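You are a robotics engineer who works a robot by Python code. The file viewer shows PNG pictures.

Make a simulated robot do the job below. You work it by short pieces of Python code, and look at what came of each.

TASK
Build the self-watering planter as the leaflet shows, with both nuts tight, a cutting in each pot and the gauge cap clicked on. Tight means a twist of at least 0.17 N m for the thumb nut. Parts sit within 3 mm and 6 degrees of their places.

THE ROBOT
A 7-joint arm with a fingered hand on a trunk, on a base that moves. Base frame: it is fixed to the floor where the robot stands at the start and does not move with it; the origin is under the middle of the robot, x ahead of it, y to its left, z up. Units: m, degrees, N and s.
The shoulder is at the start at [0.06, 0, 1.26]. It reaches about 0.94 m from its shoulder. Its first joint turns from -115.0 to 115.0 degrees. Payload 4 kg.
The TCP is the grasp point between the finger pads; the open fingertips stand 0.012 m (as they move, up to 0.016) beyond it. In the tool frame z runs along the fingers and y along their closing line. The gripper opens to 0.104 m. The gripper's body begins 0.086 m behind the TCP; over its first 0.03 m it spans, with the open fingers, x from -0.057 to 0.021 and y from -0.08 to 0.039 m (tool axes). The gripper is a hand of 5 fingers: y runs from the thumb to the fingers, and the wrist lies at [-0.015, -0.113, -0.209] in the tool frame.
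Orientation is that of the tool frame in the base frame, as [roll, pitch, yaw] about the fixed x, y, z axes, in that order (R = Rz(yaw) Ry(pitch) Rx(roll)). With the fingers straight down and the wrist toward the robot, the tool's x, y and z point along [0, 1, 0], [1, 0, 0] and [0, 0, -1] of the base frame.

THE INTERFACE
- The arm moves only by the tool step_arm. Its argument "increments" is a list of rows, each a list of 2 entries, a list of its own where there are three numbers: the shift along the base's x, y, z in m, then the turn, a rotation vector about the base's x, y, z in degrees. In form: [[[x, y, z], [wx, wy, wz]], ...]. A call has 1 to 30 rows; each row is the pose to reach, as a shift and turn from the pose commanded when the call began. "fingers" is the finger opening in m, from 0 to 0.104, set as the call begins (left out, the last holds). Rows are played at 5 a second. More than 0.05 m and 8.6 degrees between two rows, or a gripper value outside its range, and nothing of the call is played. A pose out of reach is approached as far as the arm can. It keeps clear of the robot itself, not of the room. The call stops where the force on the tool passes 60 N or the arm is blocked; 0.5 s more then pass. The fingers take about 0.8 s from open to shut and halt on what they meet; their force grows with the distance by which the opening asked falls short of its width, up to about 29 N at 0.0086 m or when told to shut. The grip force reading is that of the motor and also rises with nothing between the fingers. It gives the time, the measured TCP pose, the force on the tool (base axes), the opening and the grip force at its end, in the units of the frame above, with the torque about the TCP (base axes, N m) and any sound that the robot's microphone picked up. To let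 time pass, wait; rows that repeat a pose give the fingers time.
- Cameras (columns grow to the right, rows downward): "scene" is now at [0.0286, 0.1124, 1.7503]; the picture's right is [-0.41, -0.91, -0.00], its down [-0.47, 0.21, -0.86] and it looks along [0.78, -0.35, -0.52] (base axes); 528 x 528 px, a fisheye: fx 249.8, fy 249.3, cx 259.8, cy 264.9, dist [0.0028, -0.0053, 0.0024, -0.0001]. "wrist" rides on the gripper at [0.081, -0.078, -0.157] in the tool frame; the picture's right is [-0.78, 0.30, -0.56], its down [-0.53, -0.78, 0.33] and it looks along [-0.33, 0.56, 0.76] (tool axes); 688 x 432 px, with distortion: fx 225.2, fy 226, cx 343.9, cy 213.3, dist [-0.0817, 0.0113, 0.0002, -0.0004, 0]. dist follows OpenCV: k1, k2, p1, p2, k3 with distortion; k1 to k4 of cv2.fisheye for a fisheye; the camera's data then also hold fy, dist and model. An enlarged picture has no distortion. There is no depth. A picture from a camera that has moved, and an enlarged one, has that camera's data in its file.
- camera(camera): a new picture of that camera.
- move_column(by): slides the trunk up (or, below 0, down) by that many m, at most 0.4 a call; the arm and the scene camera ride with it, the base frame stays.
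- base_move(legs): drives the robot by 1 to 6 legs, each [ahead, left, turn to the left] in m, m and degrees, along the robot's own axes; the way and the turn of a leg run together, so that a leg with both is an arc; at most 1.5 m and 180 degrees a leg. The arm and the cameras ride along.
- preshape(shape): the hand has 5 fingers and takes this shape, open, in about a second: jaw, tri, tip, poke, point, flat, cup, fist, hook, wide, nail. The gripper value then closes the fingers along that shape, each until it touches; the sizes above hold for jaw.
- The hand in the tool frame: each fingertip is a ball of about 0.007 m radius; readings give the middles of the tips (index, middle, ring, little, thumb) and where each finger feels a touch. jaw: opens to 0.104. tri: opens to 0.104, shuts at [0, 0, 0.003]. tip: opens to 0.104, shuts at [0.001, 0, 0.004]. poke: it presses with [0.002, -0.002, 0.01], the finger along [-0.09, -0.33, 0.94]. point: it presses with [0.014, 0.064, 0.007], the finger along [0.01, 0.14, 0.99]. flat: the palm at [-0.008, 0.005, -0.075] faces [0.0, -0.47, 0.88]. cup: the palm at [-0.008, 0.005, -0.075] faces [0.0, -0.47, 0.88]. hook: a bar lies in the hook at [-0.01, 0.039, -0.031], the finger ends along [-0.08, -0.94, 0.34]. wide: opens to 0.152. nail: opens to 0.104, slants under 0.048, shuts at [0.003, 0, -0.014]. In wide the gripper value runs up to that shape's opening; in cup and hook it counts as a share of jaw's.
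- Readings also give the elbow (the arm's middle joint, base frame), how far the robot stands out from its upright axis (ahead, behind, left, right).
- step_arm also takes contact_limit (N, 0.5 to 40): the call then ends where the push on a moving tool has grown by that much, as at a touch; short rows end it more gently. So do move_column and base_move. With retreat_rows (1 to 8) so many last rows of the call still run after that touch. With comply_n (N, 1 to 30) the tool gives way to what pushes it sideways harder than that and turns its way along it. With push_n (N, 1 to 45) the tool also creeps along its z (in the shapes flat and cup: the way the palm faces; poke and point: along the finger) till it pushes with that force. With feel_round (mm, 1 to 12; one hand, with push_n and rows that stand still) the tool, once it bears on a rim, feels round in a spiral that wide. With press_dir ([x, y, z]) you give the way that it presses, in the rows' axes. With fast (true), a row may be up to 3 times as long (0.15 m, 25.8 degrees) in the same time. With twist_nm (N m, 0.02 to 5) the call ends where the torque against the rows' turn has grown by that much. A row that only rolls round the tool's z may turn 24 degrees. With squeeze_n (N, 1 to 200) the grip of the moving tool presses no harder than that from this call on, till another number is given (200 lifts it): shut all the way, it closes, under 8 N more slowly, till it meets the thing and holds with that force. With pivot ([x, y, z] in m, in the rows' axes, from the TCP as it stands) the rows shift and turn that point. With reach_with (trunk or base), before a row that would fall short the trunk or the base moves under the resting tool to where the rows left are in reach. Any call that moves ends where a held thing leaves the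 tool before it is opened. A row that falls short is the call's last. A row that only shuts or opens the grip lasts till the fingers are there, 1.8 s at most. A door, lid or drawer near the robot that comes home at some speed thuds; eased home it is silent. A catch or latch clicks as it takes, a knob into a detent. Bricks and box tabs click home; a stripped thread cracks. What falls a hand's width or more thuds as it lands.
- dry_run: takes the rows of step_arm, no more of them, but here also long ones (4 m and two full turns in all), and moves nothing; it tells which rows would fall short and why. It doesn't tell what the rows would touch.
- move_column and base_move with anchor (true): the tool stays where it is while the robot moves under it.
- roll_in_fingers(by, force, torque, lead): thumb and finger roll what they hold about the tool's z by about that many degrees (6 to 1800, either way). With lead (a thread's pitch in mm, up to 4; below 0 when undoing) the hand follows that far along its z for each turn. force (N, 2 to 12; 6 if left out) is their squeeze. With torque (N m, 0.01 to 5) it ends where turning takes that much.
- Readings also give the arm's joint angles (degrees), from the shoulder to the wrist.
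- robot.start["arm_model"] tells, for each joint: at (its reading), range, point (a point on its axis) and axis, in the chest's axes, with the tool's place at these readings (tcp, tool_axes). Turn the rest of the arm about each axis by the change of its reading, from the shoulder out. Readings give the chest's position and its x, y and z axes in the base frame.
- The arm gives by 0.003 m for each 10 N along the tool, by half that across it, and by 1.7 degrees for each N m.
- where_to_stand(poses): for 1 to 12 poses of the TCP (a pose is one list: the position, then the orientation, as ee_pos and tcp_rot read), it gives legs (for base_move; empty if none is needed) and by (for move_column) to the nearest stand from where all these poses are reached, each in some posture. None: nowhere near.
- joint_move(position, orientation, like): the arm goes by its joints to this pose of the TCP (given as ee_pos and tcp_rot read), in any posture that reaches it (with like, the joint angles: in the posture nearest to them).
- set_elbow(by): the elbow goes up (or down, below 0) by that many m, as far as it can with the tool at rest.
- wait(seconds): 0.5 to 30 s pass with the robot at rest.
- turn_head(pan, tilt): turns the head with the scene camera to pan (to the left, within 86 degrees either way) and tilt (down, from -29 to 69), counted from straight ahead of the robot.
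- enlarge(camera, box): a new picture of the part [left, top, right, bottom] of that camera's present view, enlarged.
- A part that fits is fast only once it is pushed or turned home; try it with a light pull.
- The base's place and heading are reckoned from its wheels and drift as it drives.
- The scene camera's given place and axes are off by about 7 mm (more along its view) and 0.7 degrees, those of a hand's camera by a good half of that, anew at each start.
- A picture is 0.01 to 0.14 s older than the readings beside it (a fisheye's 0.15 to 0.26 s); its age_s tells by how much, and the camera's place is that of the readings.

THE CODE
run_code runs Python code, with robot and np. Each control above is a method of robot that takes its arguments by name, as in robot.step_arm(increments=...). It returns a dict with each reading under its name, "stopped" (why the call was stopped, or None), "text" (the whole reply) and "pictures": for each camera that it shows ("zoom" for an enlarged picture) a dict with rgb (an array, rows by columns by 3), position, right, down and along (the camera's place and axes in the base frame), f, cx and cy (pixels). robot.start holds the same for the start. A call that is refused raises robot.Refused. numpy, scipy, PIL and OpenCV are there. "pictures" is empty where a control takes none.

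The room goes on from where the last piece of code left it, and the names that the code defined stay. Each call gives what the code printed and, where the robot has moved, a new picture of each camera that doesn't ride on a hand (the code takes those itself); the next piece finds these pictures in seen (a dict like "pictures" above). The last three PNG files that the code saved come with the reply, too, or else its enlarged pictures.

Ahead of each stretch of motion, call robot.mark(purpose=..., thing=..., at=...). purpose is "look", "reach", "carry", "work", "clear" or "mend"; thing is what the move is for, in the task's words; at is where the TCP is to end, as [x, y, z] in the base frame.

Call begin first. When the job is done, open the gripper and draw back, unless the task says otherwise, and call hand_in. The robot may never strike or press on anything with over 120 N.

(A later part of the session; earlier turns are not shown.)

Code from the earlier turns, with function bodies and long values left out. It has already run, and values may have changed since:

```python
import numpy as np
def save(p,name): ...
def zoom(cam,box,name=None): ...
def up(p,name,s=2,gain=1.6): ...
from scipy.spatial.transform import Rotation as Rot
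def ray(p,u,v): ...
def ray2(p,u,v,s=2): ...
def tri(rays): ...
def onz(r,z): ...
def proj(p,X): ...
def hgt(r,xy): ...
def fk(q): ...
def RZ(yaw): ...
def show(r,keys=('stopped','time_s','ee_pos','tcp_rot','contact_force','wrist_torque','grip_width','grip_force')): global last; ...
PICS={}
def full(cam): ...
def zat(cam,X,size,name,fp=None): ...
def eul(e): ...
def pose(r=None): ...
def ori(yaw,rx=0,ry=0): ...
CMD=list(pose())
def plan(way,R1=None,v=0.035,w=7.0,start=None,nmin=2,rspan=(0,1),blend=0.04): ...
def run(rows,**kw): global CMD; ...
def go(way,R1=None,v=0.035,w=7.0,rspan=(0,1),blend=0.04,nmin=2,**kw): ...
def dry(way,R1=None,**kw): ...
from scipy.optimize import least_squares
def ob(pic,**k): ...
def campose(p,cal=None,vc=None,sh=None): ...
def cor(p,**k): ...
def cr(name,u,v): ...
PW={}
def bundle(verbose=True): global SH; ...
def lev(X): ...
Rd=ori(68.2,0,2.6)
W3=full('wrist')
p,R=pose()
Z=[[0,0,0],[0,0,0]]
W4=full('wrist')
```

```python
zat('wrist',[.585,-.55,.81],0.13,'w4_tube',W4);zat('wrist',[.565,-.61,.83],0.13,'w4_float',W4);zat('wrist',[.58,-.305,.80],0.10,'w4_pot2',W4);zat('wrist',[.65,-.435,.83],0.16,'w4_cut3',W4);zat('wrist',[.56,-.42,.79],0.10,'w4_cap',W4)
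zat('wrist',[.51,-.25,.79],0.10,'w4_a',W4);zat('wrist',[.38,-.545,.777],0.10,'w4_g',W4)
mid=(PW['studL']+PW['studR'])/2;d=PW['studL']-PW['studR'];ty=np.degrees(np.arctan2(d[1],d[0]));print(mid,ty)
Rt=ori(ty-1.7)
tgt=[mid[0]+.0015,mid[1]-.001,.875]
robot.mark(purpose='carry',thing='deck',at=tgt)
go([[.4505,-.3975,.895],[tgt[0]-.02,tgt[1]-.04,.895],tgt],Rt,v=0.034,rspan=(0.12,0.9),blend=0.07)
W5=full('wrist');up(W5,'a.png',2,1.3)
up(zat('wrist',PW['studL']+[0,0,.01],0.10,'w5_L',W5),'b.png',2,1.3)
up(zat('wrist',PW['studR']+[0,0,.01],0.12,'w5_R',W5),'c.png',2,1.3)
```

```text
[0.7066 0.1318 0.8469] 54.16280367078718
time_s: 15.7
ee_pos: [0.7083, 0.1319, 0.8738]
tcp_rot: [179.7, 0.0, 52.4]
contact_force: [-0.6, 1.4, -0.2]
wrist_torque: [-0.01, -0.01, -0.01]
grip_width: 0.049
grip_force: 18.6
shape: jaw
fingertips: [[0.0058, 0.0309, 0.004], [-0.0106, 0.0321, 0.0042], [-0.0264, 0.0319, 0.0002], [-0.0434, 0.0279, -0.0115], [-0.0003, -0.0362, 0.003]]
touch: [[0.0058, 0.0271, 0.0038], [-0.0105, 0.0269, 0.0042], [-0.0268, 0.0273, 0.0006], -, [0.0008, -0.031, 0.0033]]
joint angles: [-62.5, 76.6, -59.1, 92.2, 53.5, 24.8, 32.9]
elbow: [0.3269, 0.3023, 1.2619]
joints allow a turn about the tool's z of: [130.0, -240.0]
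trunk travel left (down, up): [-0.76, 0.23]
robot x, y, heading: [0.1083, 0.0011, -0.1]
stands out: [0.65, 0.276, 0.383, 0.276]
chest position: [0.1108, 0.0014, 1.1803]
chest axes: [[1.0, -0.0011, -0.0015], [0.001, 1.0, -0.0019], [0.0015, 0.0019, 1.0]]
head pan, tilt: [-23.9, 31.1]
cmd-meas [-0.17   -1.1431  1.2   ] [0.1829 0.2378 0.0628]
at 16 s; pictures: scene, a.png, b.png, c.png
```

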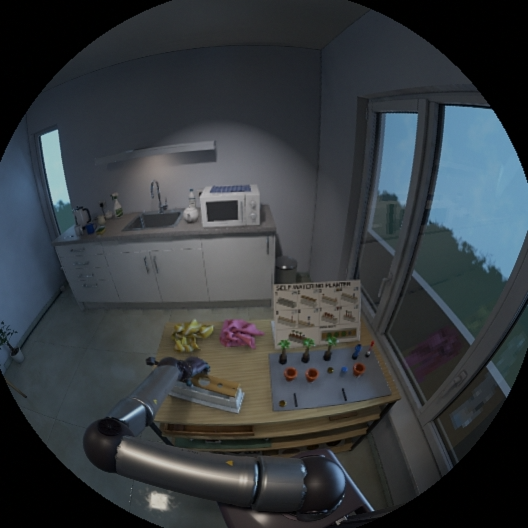

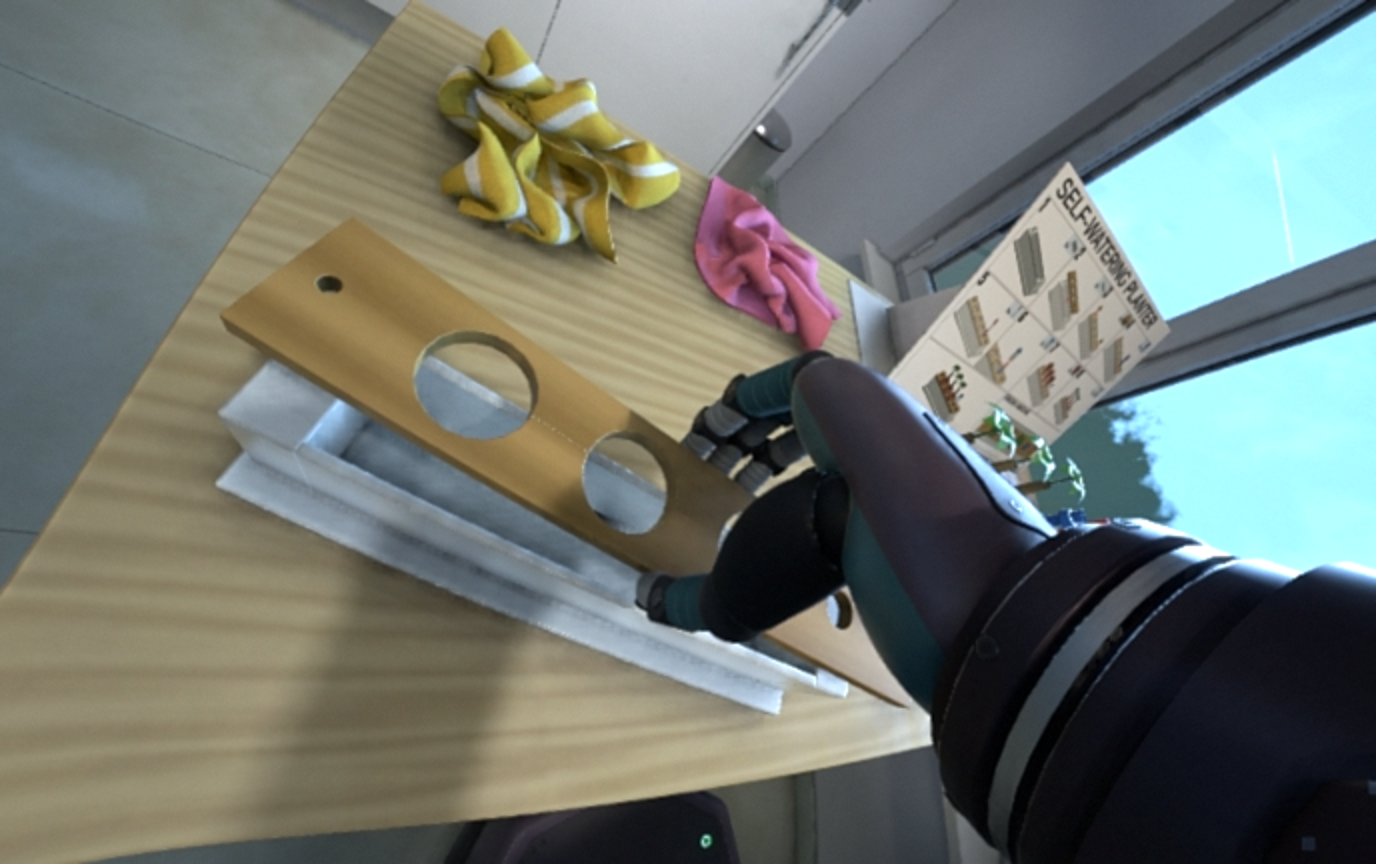

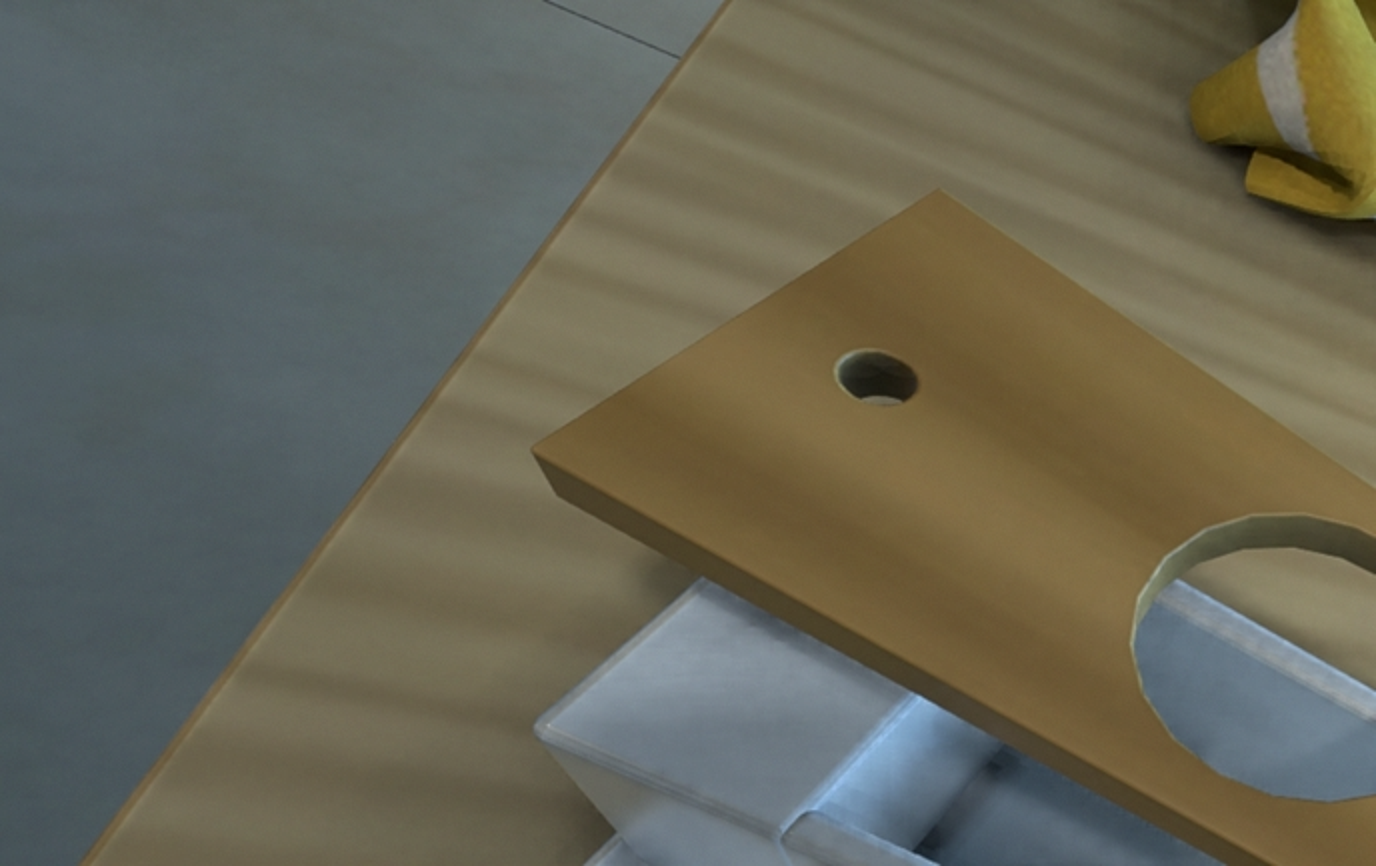

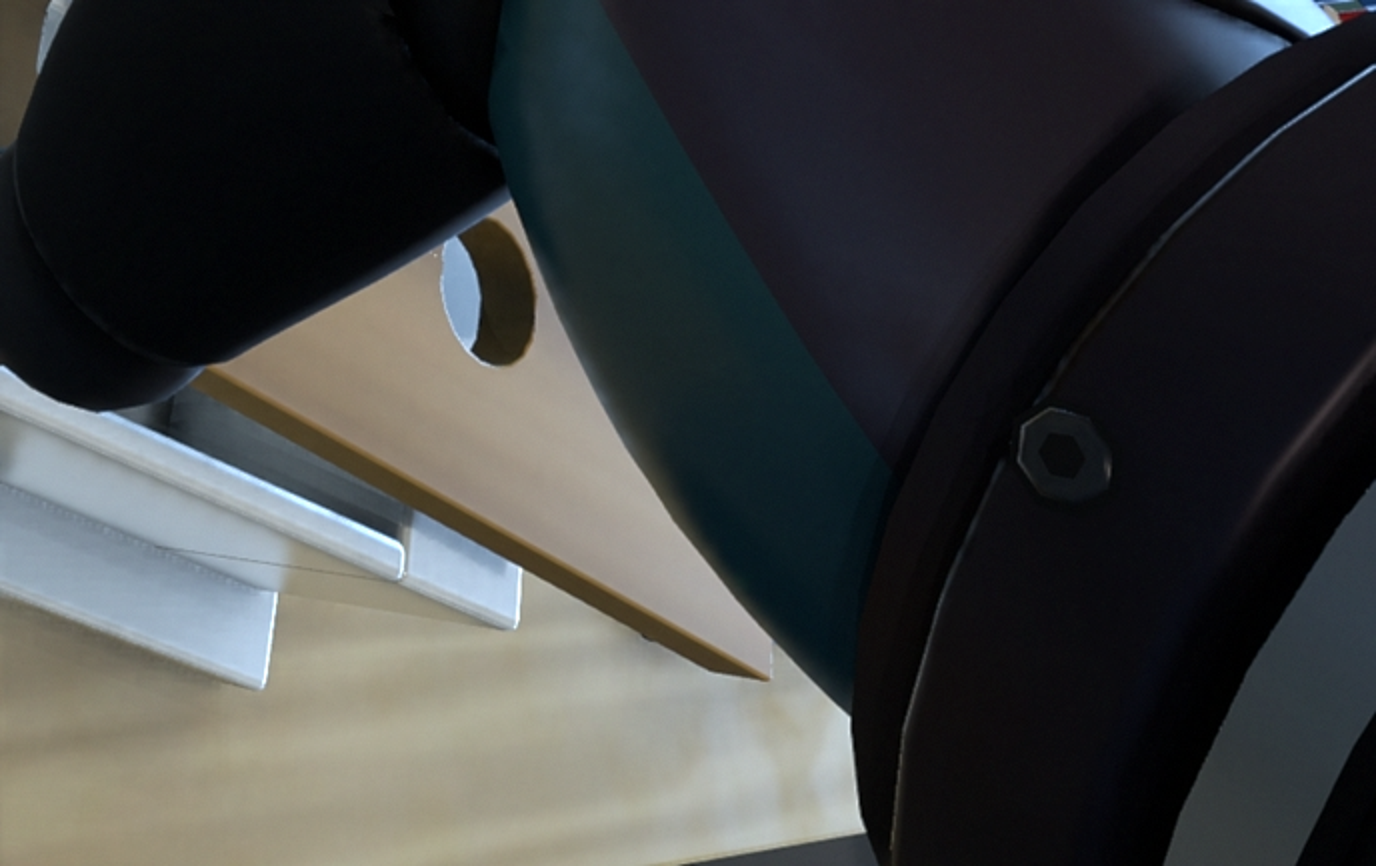

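```python
S5=full('scene')
up(zat('scene',PW['studR']+[0.01,0.02,0],0.15,'s5_R',S5),'a.png',2,1.3)
up(zat('scene',PW['studL']+[-0.02,0,0],0.15,'s5_L',S5),'b.png',2,1.3)
up(zat('wrist',PW['tr_nl']+[0,0,-.02],0.11,'w5_L2',W5),'c.png',2,1.3)
zat('scene',[.47,-.40,.77],0.25,'s5_mat',S5);zat('scene',[.57,-.56,.81],0.18,'s5_c',S5)
```

```text
at 16 s; pictures: a.png, b.png, c.png
```

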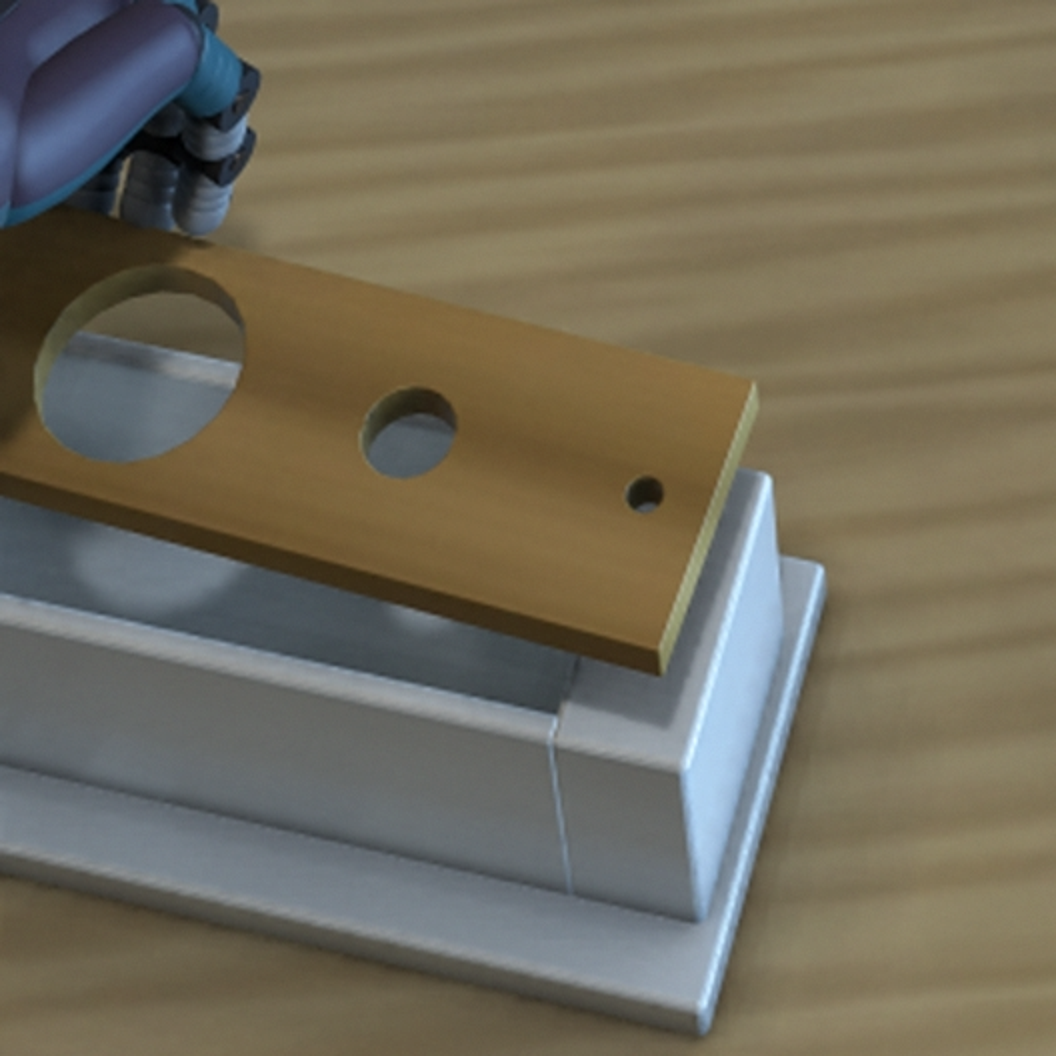

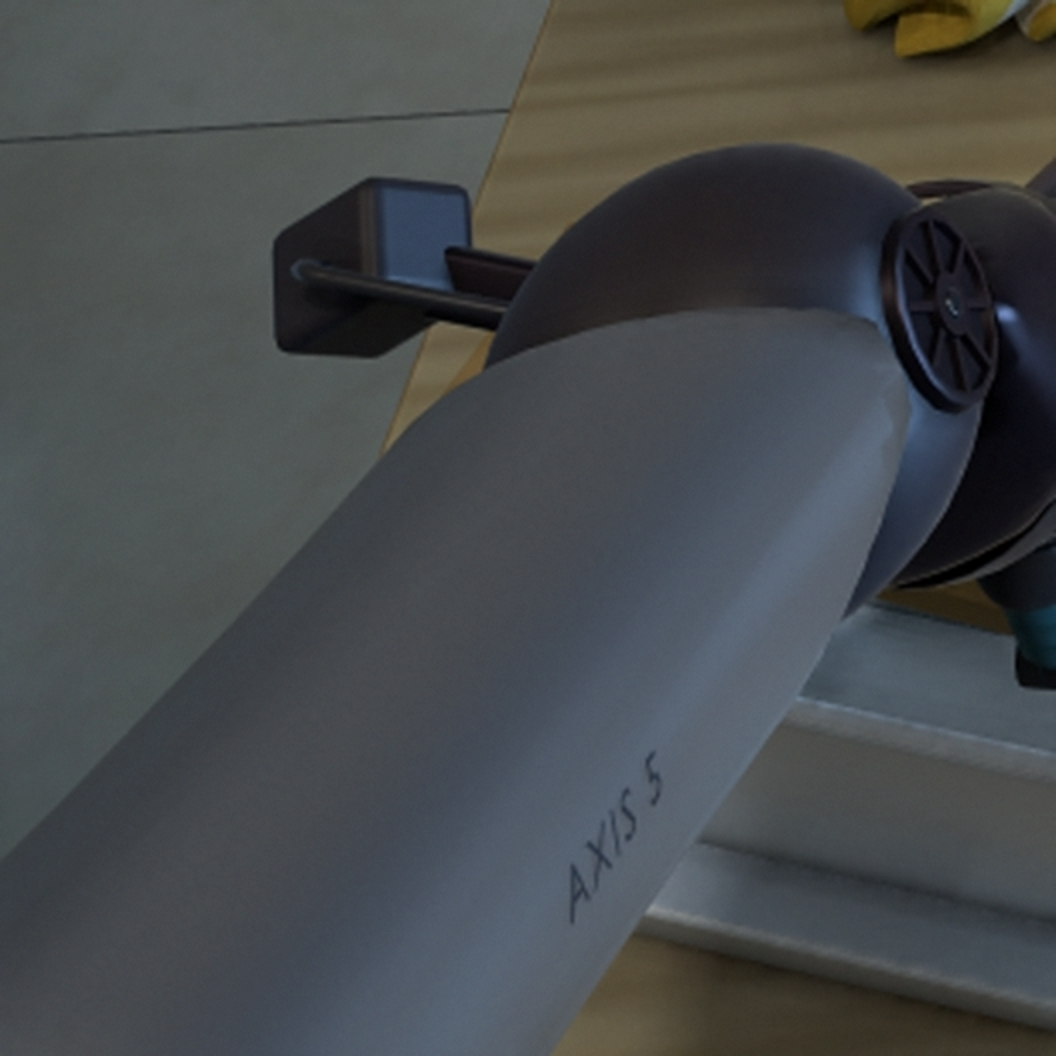

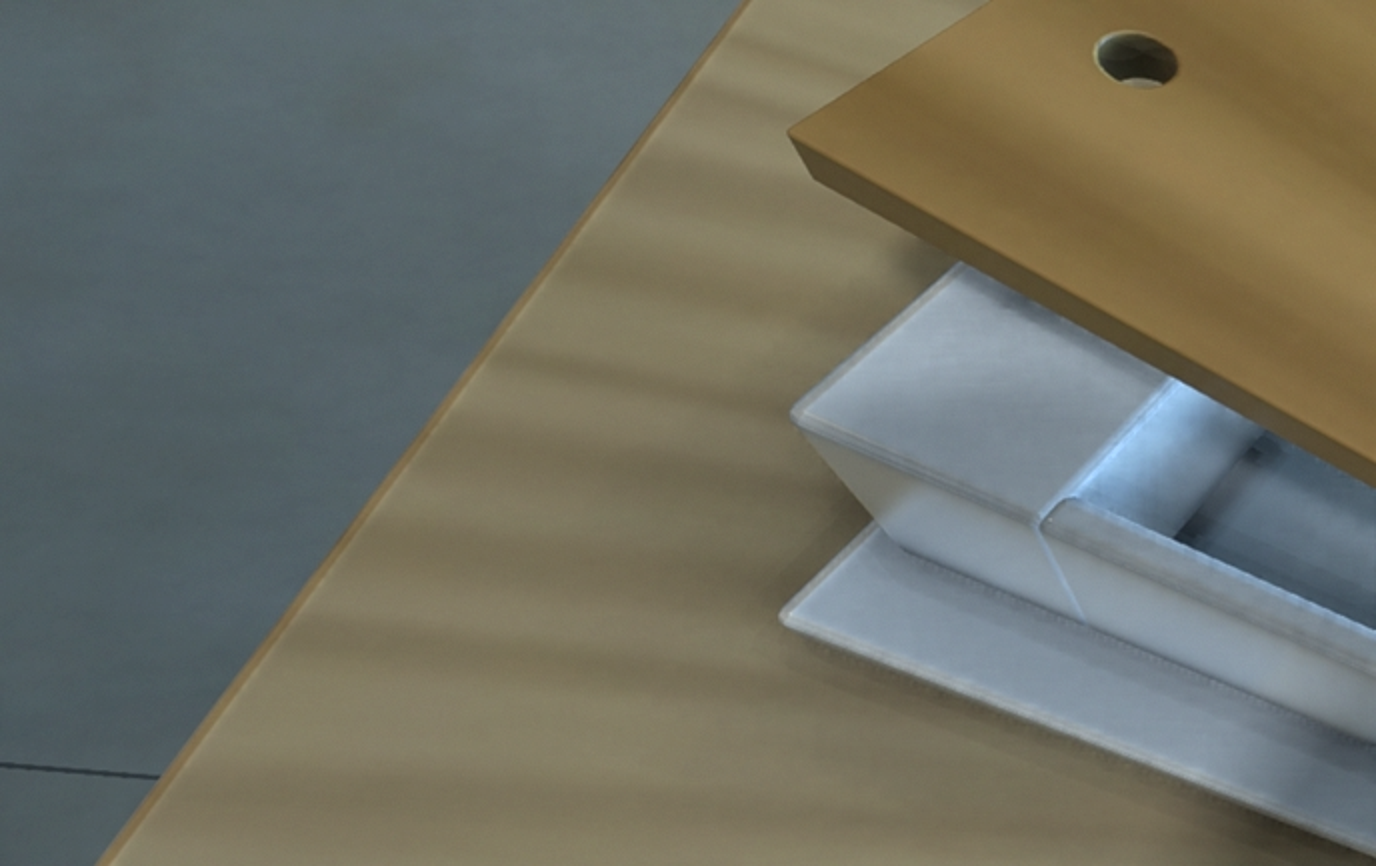

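```python
ob('w5_L2',tr_nl=(789,414),fl_nl=(778,617))
ob('w5_R',tr_nr=(517,628),fl_nr=(264,688))
ob('s5_R',tr_nr=(683,769),tr_fr=(770,474),fl_nr=(708,1012),fl_fr=(824,563))
bundle(['studL','studR','tr_nl','tr_nr','tr_fl','tr_fr','fl_nl','fl_nr'])
DM={'holeL':[.1553,0,0],'holeR':[-.1553,0,0],'fl':[.169,.0285,0],'nl':[.169,-.0285,0],'fr':[-.169,.0285,0],'nr':[-.169,-.0285,0],'gh':[-.104,0,0],'nlb':[.169,-.0285,.01],'nrb':[-.169,-.0285,.01]}
def fitbody(M,obs,x0):
    cs={pic:cor(PICS[pic]) for pic,_,_,_ in obs}
    def res(x):
        R=Rot.from_rotvec(x[3:])*x0[1];out=[]
        for pic,n,u,v in obs:
            X=x[:3]+R.apply(M[n]);o,d=ray2(cs[pic],u,v);e=(X-o)-d*((X-o)@d);out+=list(e*1000)
        return np.array(out)
    s=least_squares(res,np.r_[x0[0],0,0,0],x_scale=.001)
    print('res mm',np.round(np.linalg.norm(s.fun.reshape(-1,3),axis=1),2))
    return s.x[:3],Rot.from_rotvec(s.x[3:])*x0[1]
dobs=[('w5_L','fl',940,187),('w5_L','nl',531,449),('w5_L','holeL',877,377),('w5_L','nlb',556,495),('w5_R','nr',771,681),('w5_R','gh',488,291),('w5_R','nrb',710,672),('s5_R','holeR',644,494),('s5_R','gh',408,432),('s5_R','fr',753,381),('s5_R','nr',660,651),('s5_R','nrb',663,676)]
dp,dR=fitbody(DM,dobs,pose())
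print(dp,dR.as_euler('xyz',degrees=True))
p,R=pose();print('in hand',R.inv().apply(dp-p)*1000,(R.inv()*dR).as_rotvec(degrees=True))
for h,s in(('holeL','studL'),('holeR','studR')): print(h,(PW[s]-dp-dR.apply(DM[h]))*1000)
```

```text
rms 0.5411665821673525 bad []
ft [ 0.9385  0.2433  0.5641 -0.376  -0.4205  0.5138]
wrist [ 0.0708 -0.0341 -0.0483] [ 0.2157 -1.7844 -5.085 ] sd [0.0664 0.0941 0.0611] [0.7222 0.6256 2.0291]
scene [ 0.1132 -0.4494  0.1173] [ 1.744  -0.7217 11.4422] shift [-0.      0.0005 -0.001 ]
fl_nl [0.7667 0.3048 0.7697] [0.9 1.4 1.5]
fl_nr [0.564  0.0212 0.7697] [0.8 1.2 1.5]
studL [0.7955 0.2629 0.8468] [0.9 1.4 1.6]
studR [0.6142 0.0089 0.8469] [0.9 1.2 1.6]
tr_fl [0.8272 0.2545 0.8302] [1.  1.4 1.6]
tr_fr [ 0.6311 -0.0199  0.8301] [0.9 1.2 1.6]
tr_nl [0.7765 0.2912 0.8303] [0.9 1.4 1.6]
tr_nr [0.5804 0.0166 0.8302] [0.8 1.3 1.5]
res mm [0.26 0.16 0.09 0.25 0.19 0.56 0.41 0.17 0.63 0.12 0.5  0.44]
[0.7083 0.1334 0.8743] [179.636    0.5804  51.2567]
in hand [ 1.2068 -0.9408 -0.5103] [-0.0582 -0.587   1.1399]
holeL [-10.0151   8.3317 -25.902 ]
holeR [  3.0712  -3.3848 -28.9899]
at 16 s; pictures: none, as the robot has not moved
```

```python
def frame(a,b,c):
    x=(a-b)/np.linalg.norm(a-b);y=c-x*(c@x);y/=np.linalg.norm(y);return (a+b)/2,np.array([x,y,np.cross(x,y)]).T
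o_,R_=frame(PW['holeL'],PW['holeR'],PW['deck_fl']-PW['deck_nl'])
for n in ['holeL','holeR','deck_fl','deck_nl','deck_nr','deck_fr','gh']: print(n,R_.T@(PW[n]-o_)*1000)
print(np.linalg.norm(PW['studL']-PW['studR']))
DM={'holeL':[.156,0,0],'holeR':[-.156,0,0],'fl':[.17,.0287,0],'nl':[.17,-.0287,0],'fr':[-.17,.0287,0],'nr':[-.17,-.0287,0],'gh':[-.1043,0,0],'nlb':[.17,-.0287,.01],'nrb':[-.17,-.0287,.01]}
dp,dR=fitbody(DM,dobs,pose());print(dp,dR.as_euler('xyz',degrees=True))
mid=(PW['studL']+PW['studR'])/2;d=PW['studL']-PW['studR'];ty=np.degrees(np.arctan2(d[1],d[0]));print(mid,ty)
def target_for(bp,bR,tp,tR):
    """commanded pose that takes the held body from (bp,bR) to (tp,tR)"""
    dRr=tR*bR.inv();p,R=pose()
    return tp+dRr.apply(p-bp)+(CMD[0]-p),dRr*CMD[1]
tp,tR=target_for(dp,dR,np.array([mid[0],mid[1],.8635]),ori(ty));print(tp,tR.as_euler('xyz',degrees=True))
robot.mark(purpose='carry',thing='deck',at=[float(tp[0]),float(tp[1]),.841])
go([tp],tR,v=.006,w=1.5)
W6=full('wrist');S6=full('scene')
up(zat('wrist',PW['tr_nl']+[0.01,-0.01,0.0],0.13,'w6_L',W6),'a.png',2,1.3)
up(zat('wrist',PW['studR']+[0,0,.01],0.12,'w6_R',W6),'b.png',2,1.3)
up(zat('scene',PW['studR']+[0.01,0.02,0],0.15,'s6_R',S6),'c.png',2,1.3)
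```

```text
holeL [156.0141   0.       0.    ]
holeR [-156.0141    0.        0.    ]
deck_fl [169.4939  28.5439   0.3105]
deck_nl [169.939  -28.5733   0.3105]
deck_nr [-169.9224  -28.8623   -0.4642]
deck_fr [-170.5858   28.3137    0.2269]
gh [-104.0737   -0.3107   -0.385 ]
0.3120259930128438
res mm [0.53 0.24 0.24 0.39 0.3  0.45 0.16 0.1  0.36 0.6  0.36 0.49]
[0.7092 0.1336 0.873 ] [179.0597   1.1119  51.0282]
[0.7048 0.1359 0.8469] 54.479096244220436
[0.7038 0.133  0.8654] [-179.0877   -1.1349   55.8956]
time_s: 17.1
ee_pos: [0.7046, 0.1332, 0.8641]
tcp_rot: [-178.8, -0.9, 55.6]
contact_force: [0.1, 0.7, -1.0]
wrist_torque: [0.0, 0.02, -0.03]
grip_width: 0.049
grip_force: 18.1
shape: jaw
fingertips: [[0.0058, 0.0309, 0.004], [-0.0106, 0.0321, 0.0042], [-0.0264, 0.0319, 0.0002], [-0.0434, 0.0279, -0.0115], [-0.0003, -0.0362, 0.003]]
touch: [[0.0052, 0.0275, 0.0039], [-0.0107, 0.0269, 0.0042], [-0.027, 0.0271, 0.0002], -, [0.0002, -0.0317, 0.0031]]
joint angles: [-59.7, 73.4, -53.9, 93.8, 54.9, 19.7, 26.2]
elbow: [0.3385, 0.2902, 1.279]
joints allow a turn about the tool's z of: [140.0, -240.0]
trunk travel left (down, up): [-0.76, 0.23]
robot x, y, heading: [0.1083, 0.0011, -0.1]
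stands out: [0.648, 0.276, 0.371, 0.276]
chest position: [0.1109, 0.0013, 1.1803]
chest axes: [[1.0, -0.001, -0.0016], [0.001, 1.0, -0.0018], [0.0016, 0.0018, 1.0]]
head pan, tilt: [-23.9, 31.1]
cmd-meas [-0.7516 -0.1706  1.3289] [ 0.0323 -0.37    0.2905]
at 17 s; pictures: scene, a.png, b.png, c.png
```

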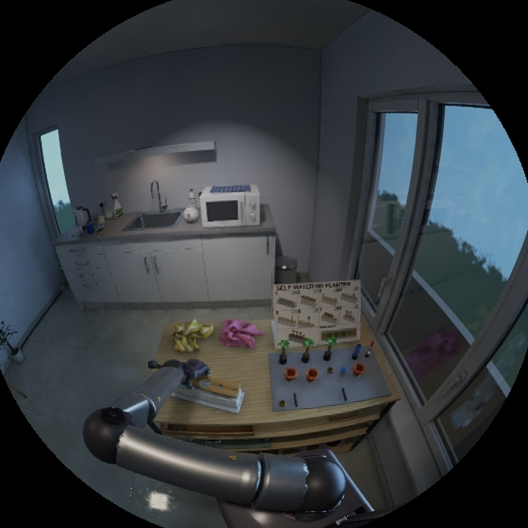

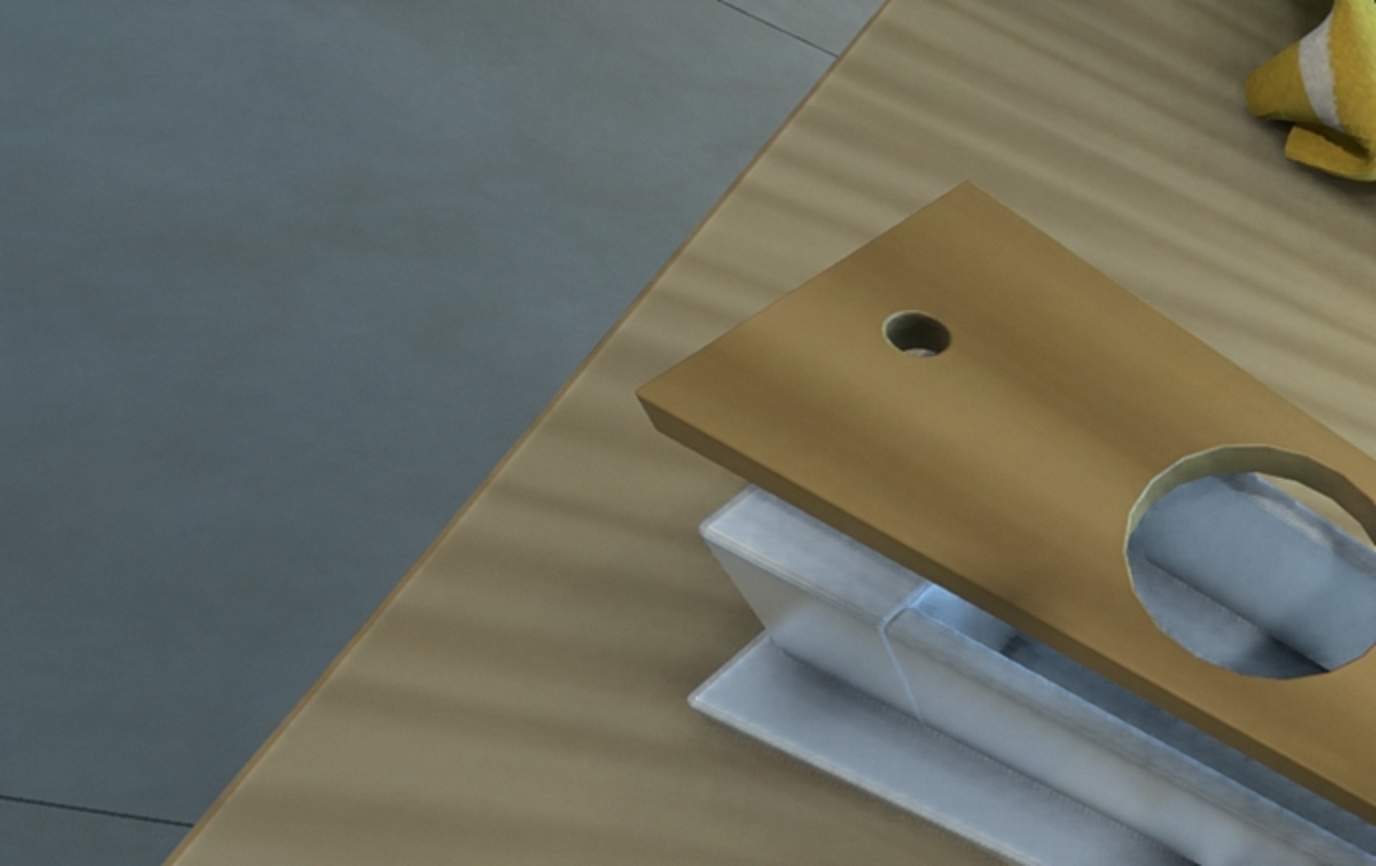

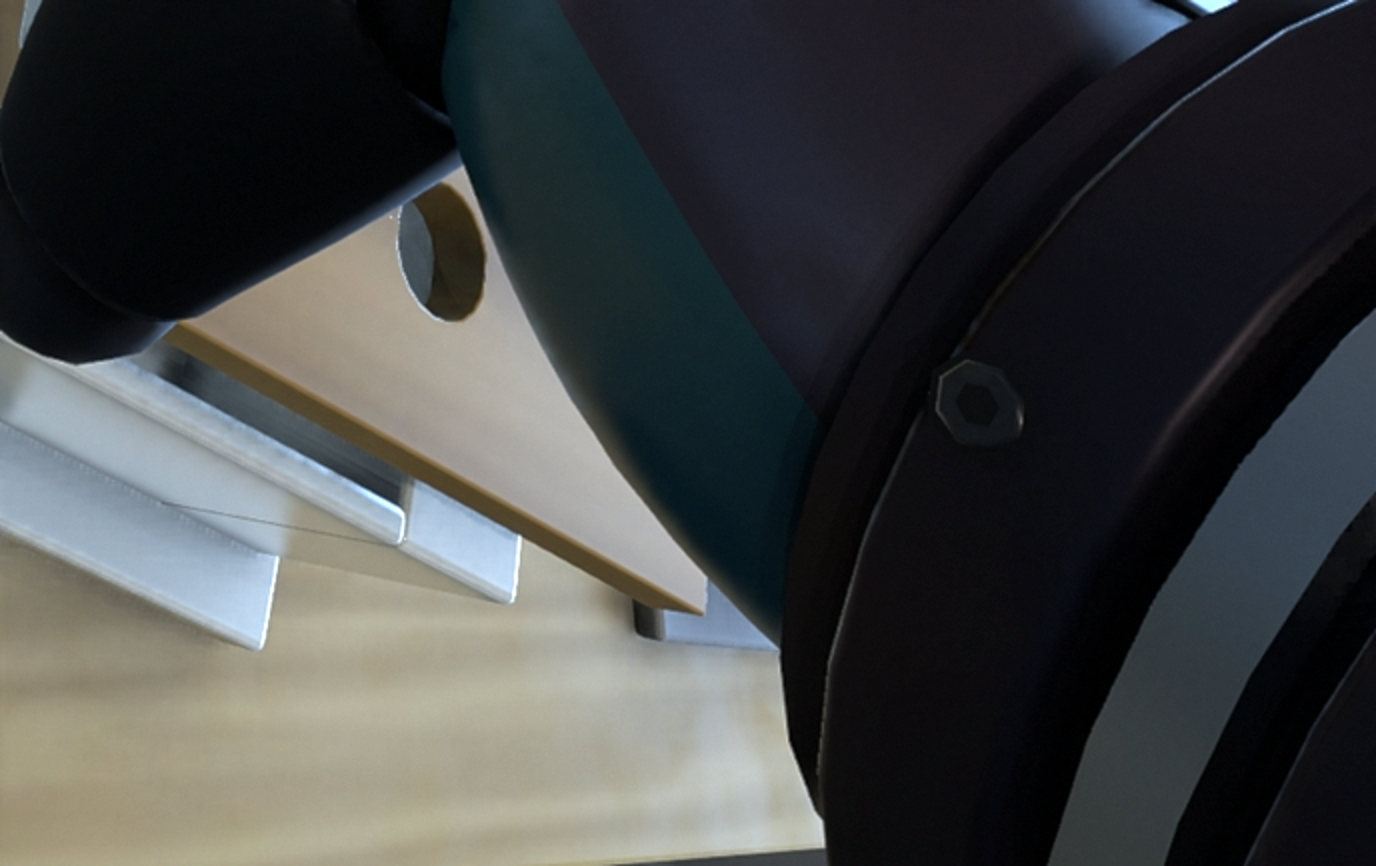

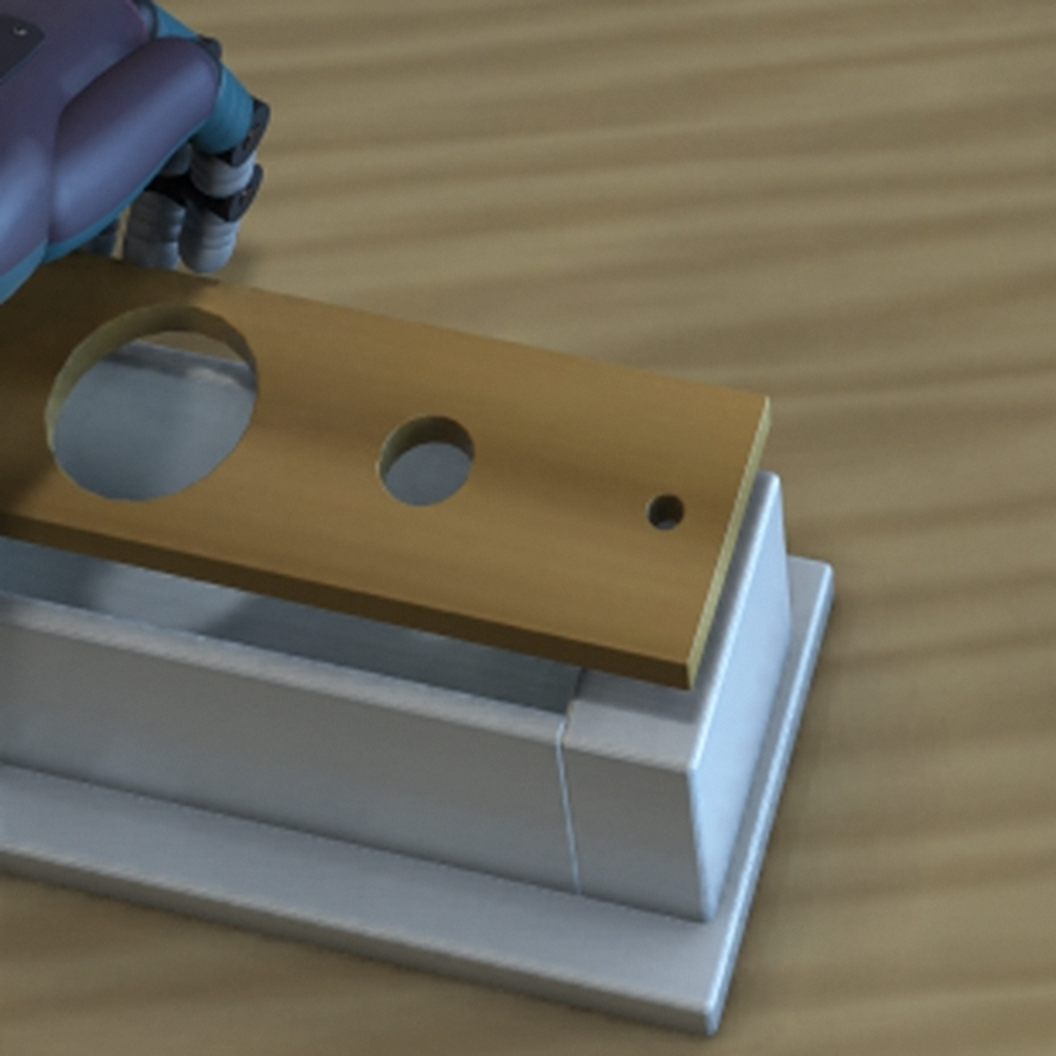

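```python
ob('w6_L',tr_nl=(698,528),fl_nl=(687,700))
ob('w6_R',tr_nr=(513,602),fl_nr=(261,649))
ob('s6_R',tr_nr=(692,770),tr_fr=(779,475),fl_nr=(714,1013),fl_fr=(832,565))
bundle(['studL','studR'])
dobs6=[('w6_L','fl',967,180),('w6_L','nl',635,393),('w6_L','holeL',916,334),('w6_L','nlb',656,429),('w6_R','nr',704,614),('w6_R','gh',441,252),('w6_R','nrb',649,606),('s6_R','holeR',665,511),('s6_R','gh',425,461),('s6_R','fr',767,396),('s6_R','nr',689,665),('s6_R','nrb',692,690)]
for L in (.1695,.17):
  for n in('fl','nl','nlb'): DM[n][0]=L
  for n in('fr','nr','nrb'): DM[n][0]=-L
  dp,dR=fitbody(DM,dobs6,pose());print(dp,dR.as_euler('xyz',degrees=True))
  p,R=pose();print('in hand',R.inv().apply(dp-p)*1000,(R.inv()*dR).as_rotvec(degrees=True))
  for h,s in(('holeL','studL'),('holeR','studR')): print(h,(PW[s]-dp-dR.apply(np.array(DM[h])+[0,0,.01]))*1000)
for pic,a,b in(('w6_L',(881,334),(951,334)),):
    print('hole width',np.linalg.norm(onz(cr(pic,*a),.863)-onz(cr(pic,*b),.863)))
print('hole',np.linalg.norm(onz(cr('s6_R',646,511),.863)-onz(cr('s6_R',684,511),.863)),'stud',np.linalg.norm(onz(cr('s1_R',529,510),.847)-onz(cr('s1_R',559,507),.847)))
```

```text
rms 0.5368006462727433 bad [('WB', 'fl_nr', array([-0.8,  2.2]))]
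ft [ 0.9247  0.2596  0.5321 -0.3705 -0.4719  0.5119]
wrist [ 0.0904 -0.0399 -0.0486] [ 0.2449 -1.7249 -5.4066] sd [0.0642 0.0931 0.056 ] [0.7193 0.6213 2.0181]
scene [ 0.1141 -0.4817  0.1223] [ 2.0409 -1.1069 10.6703] shift [-0.0002  0.0004 -0.001 ]
studL [0.7954 0.2635 0.8471] [0.9 1.3 1.6]
studR [0.614  0.0093 0.8472] [0.8 1.2 1.6]
res mm [0.17 0.27 0.29 0.22 0.61 0.08 0.78 0.27 0.76 0.41 0.66 0.32]
[0.7045 0.1363 0.8646] [-178.8769   -0.126    54.4441]
in hand [ 2.4928 -1.7859 -0.4734] [-0.0872 -0.7504  1.1713]
holeL [ 0.2537  0.1639 -7.8508]
holeR [ 0.3485 -0.2068 -7.1119]
res mm [0.34 0.34 0.16 0.2  0.72 0.29 0.73 0.16 0.54 0.64 0.5  0.11]
[0.7048 0.1364 0.8642] [-179.3146    0.0878   54.3564]
in hand [ 2.7389 -1.5796 -0.0089] [-0.5233 -0.9672  1.2597]
holeL [-0.2864  0.2793 -6.8027]
holeR [ 0.1969 -0.369  -7.228 ]
hole width 0.008476329243719745
hole 0.007853886693704145 stud 0.00624586914723226
at 17 s; pictures: none, as the robot has not moved
```

```python
robot.mark(purpose='carry',thing='deck',at=[.7046,.1332,.840])
rows=[[[0,0,-0.003*k],[0,0,0]] for k in range(1,10)]
run(rows,contact_limit=4)
W7=full('wrist');S7=full('scene')
up(zat('wrist',PW['tr_nl']+[0.01,-0.01,0.0],0.13,'w7_L',W7),'a.png',2,1.3)
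up(zat('scene',PW['studR']+[0.01,0.02,0],0.15,'s7_R',S7),'c.png',2,1.3)
```

```text
time_s: 19.6
ee_pos: [0.704, 0.1332, 0.843]
tcp_rot: [-179.0, -0.9, 55.7]
contact_force: [0.3, -0.5, -0.3]
wrist_torque: [0.0, -0.05, -0.02]
grip_width: 0.0493
grip_force: 18.2
shape: jaw
fingertips: [[0.0072, 0.0315, 0.0034], [-0.0124, 0.0309, 0.0027], [-0.0272, 0.0303, 0.0002], [-0.0434, 0.0279, -0.0115], [-0.0003, -0.0362, 0.003]]
touch: [[0.0071, 0.0268, 0.004], [-0.012, 0.0268, 0.0034], [-0.0271, 0.0264, -0.0003], -, [0.0004, -0.0323, 0.0035]]
joint angles: [-58.6, 75.6, -52.0, 92.5, 55.4, 17.9, 26.9]
elbow: [0.3475, 0.2863, 1.2683]
joints allow a turn about the tool's z of: [140.0, -240.0]
trunk travel left (down, up): [-0.76, 0.23]
robot x, y, heading: [0.1083, 0.0011, -0.1]
stands out: [0.649, 0.276, 0.371, 0.276]
chest position: [0.1109, 0.0014, 1.1802]
chest axes: [[1.0, -0.0011, -0.0016], [0.0011, 1.0, -0.0018], [0.0016, 0.0018, 1.0]]
head pan, tilt: [-23.9, 31.1]
stopped in row 9: the force on the tool changed by as much as was asked; the commanded pose now lies on the row's line, as far along as the tool got
cmd-meas [0. 0. 0.] [0. 0. 0.]
at 20 s; pictures: scene, a.png, c.png
```

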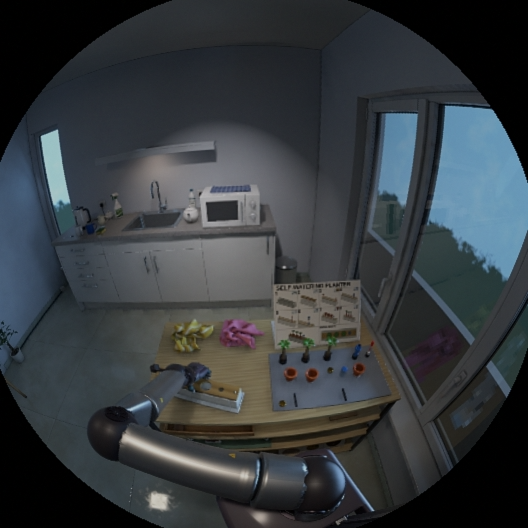

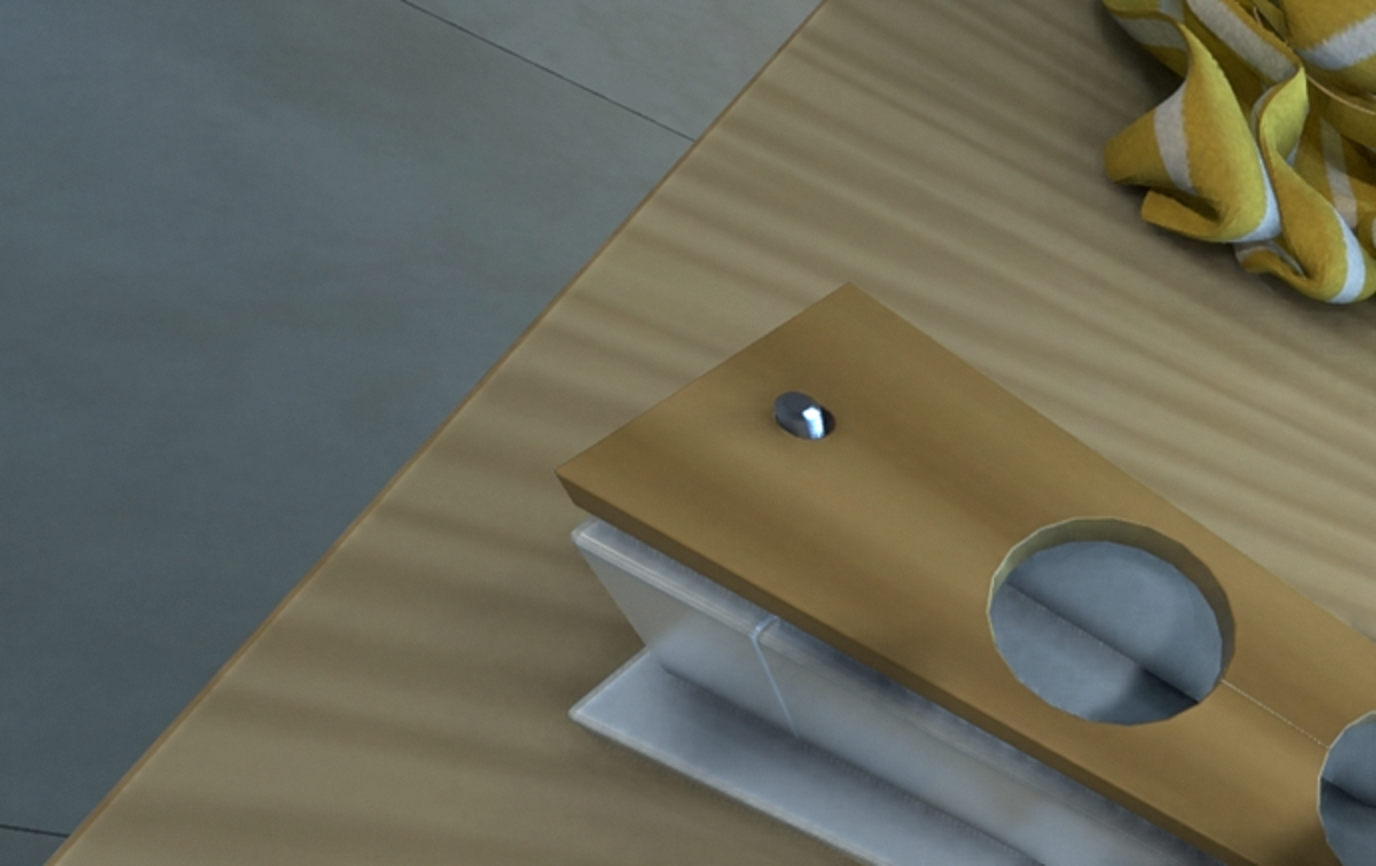

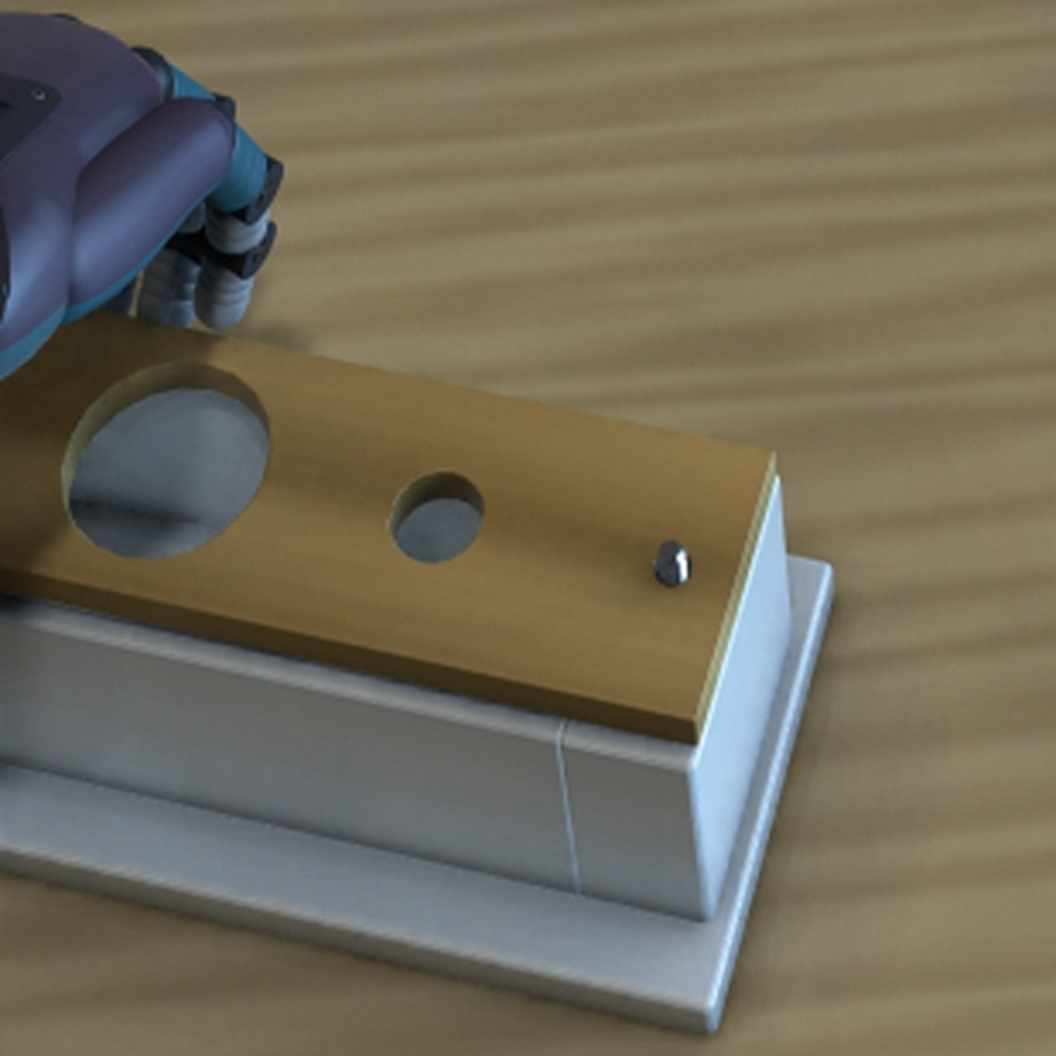

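```python
robot.mark(purpose='clear',thing='deck',at=[.68,.09,.90])
run([Z,Z],fingers=0.072)
go([[.704,.1332,.89],[.66,.06,.905]],ori(62),v=.03)
robot.mark(purpose='reach',thing='thumb nut',at=[.532,-.147,.778])
show(robot.preshape(shape='tip'))
W8=full('wrist');S8=full('scene');up(W8,'a.png',2,1.3)
up(zat('wrist',PW['tr_nl']+[0.01,-0.01,0.0],0.13,'w8_L',W8),'b.png',2,1.3)
up(zat('wrist',PW['studR']+[0.02,0.03,0],0.16,'w8_R',W8),'c.png',2,1.3)
```

```text
time_s: 20.8
ee_pos: [0.7021, 0.1354, 0.8426]
tcp_rot: [-178.8, -0.9, 55.7]
contact_force: [-1.0, -0.2, 0.5]
mean force: [0.1, -0.25, 0.0]
wrist_torque: [-0.04, 0.03, 0.0]
grip_width: 0.0718
grip_force: 0.1
shape: jaw
fingertips: [[0.0062, 0.0438, 0.0039], [-0.0114, 0.0432, 0.0037], [-0.0261, 0.0438, -0.0007], [-0.043, 0.0452, -0.0134], [-0.0006, -0.0438, 0.0032]]
joint angles: [-58.6, 75.4, -51.8, 92.7, 55.4, 17.8, 26.8]
elbow: [0.3455, 0.2901, 1.2709]
joints allow a turn about the tool's z of: [140.0, -240.0]
trunk travel left (down, up): [-0.76, 0.23]
robot x, y, heading: [0.1083, 0.0011, -0.1]
stands out: [0.652, 0.276, 0.371, 0.276]
chest position: [0.1108, 0.0014, 1.1803]
chest axes: [[1.0, -0.001, -0.0015], [0.001, 1.0, -0.0018], [0.0015, 0.0018, 1.0]]
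head pan, tilt: [-23.9, 31.1]
cmd-meas [ 1.9 -2.2  0.4] [-0.1127 -0.1652 -0.0031]
time_s: 22.6
ee_pos: [0.6598, 0.0602, 0.9047]
tcp_rot: [-180.0, 0.0, 62.2]
contact_force: [0.0, 0.2, -0.6]
wrist_torque: [0.02, 0.0, -0.03]
grip_width: 0.0717
grip_force: 0.1
shape: jaw
fingertips: [[0.0062, 0.0438, 0.0039], [-0.0114, 0.0432, 0.0037], [-0.0261, 0.0438, -0.0007], [-0.043, 0.0452, -0.0134], [-0.0006, -0.0438, 0.0032]]
joint angles: [-45.3, 52.3, -37.8, 110.4, 48.9, -0.1, 5.1]
elbow: [0.3657, 0.1968, 1.3955]
joints allow a turn about the tool's z of: [170.0, -240.0]
trunk travel left (down, up): [-0.76, 0.23]
robot x, y, heading: [0.1083, 0.0011, -0.1]
stands out: [0.613, 0.276, 0.276, 0.276]
chest position: [0.1107, 0.0009, 1.1803]
chest axes: [[1.0, -0.001, -0.0015], [0.001, 1.0, -0.0014], [0.0015, 0.0014, 1.0]]
head pan, tilt: [-23.9, 31.1]
cmd-meas [ 0.2 -0.2  0.3] [-0.  -0.  -0.2]
time_s: 23.5
ee_pos: [0.6601, 0.06, 0.905]
tcp_rot: [-180.0, -0.1, 61.9]
contact_force: [0.5, -0.3, 1.6]
wrist_torque: [0.01, 0.01, 0.0]
grip_width: 0.0922
grip_force: 0.1
shape: tip
fingertips: [[0.0001, 0.0584, 0.0019], [-0.0091, -0.0033, -0.0441], [-0.025, -0.007, -0.0527], [-0.0372, -0.009, -0.0562], [0.0004, -0.0589, 0.0023]]
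joint angles: [-45.3, 52.4, -37.9, 110.4, 49.1, 0.0, 5.2]
elbow: [0.3657, 0.1968, 1.3955]
trunk travel left (down, up): [-0.76, 0.23]
robot x, y, heading: [0.1083, 0.0011, -0.1]
stands out: [0.613, 0.276, 0.277, 0.276]
chest position: [0.1107, 0.0009, 1.1803]
chest axes: [[1.0, -0.0011, -0.0015], [0.0011, 1.0, -0.0014], [0.0015, 0.0014, 1.0]]
head pan, tilt: [-23.9, 31.1]
at 27 s; pictures: scene, a.png, b.png, c.png
```

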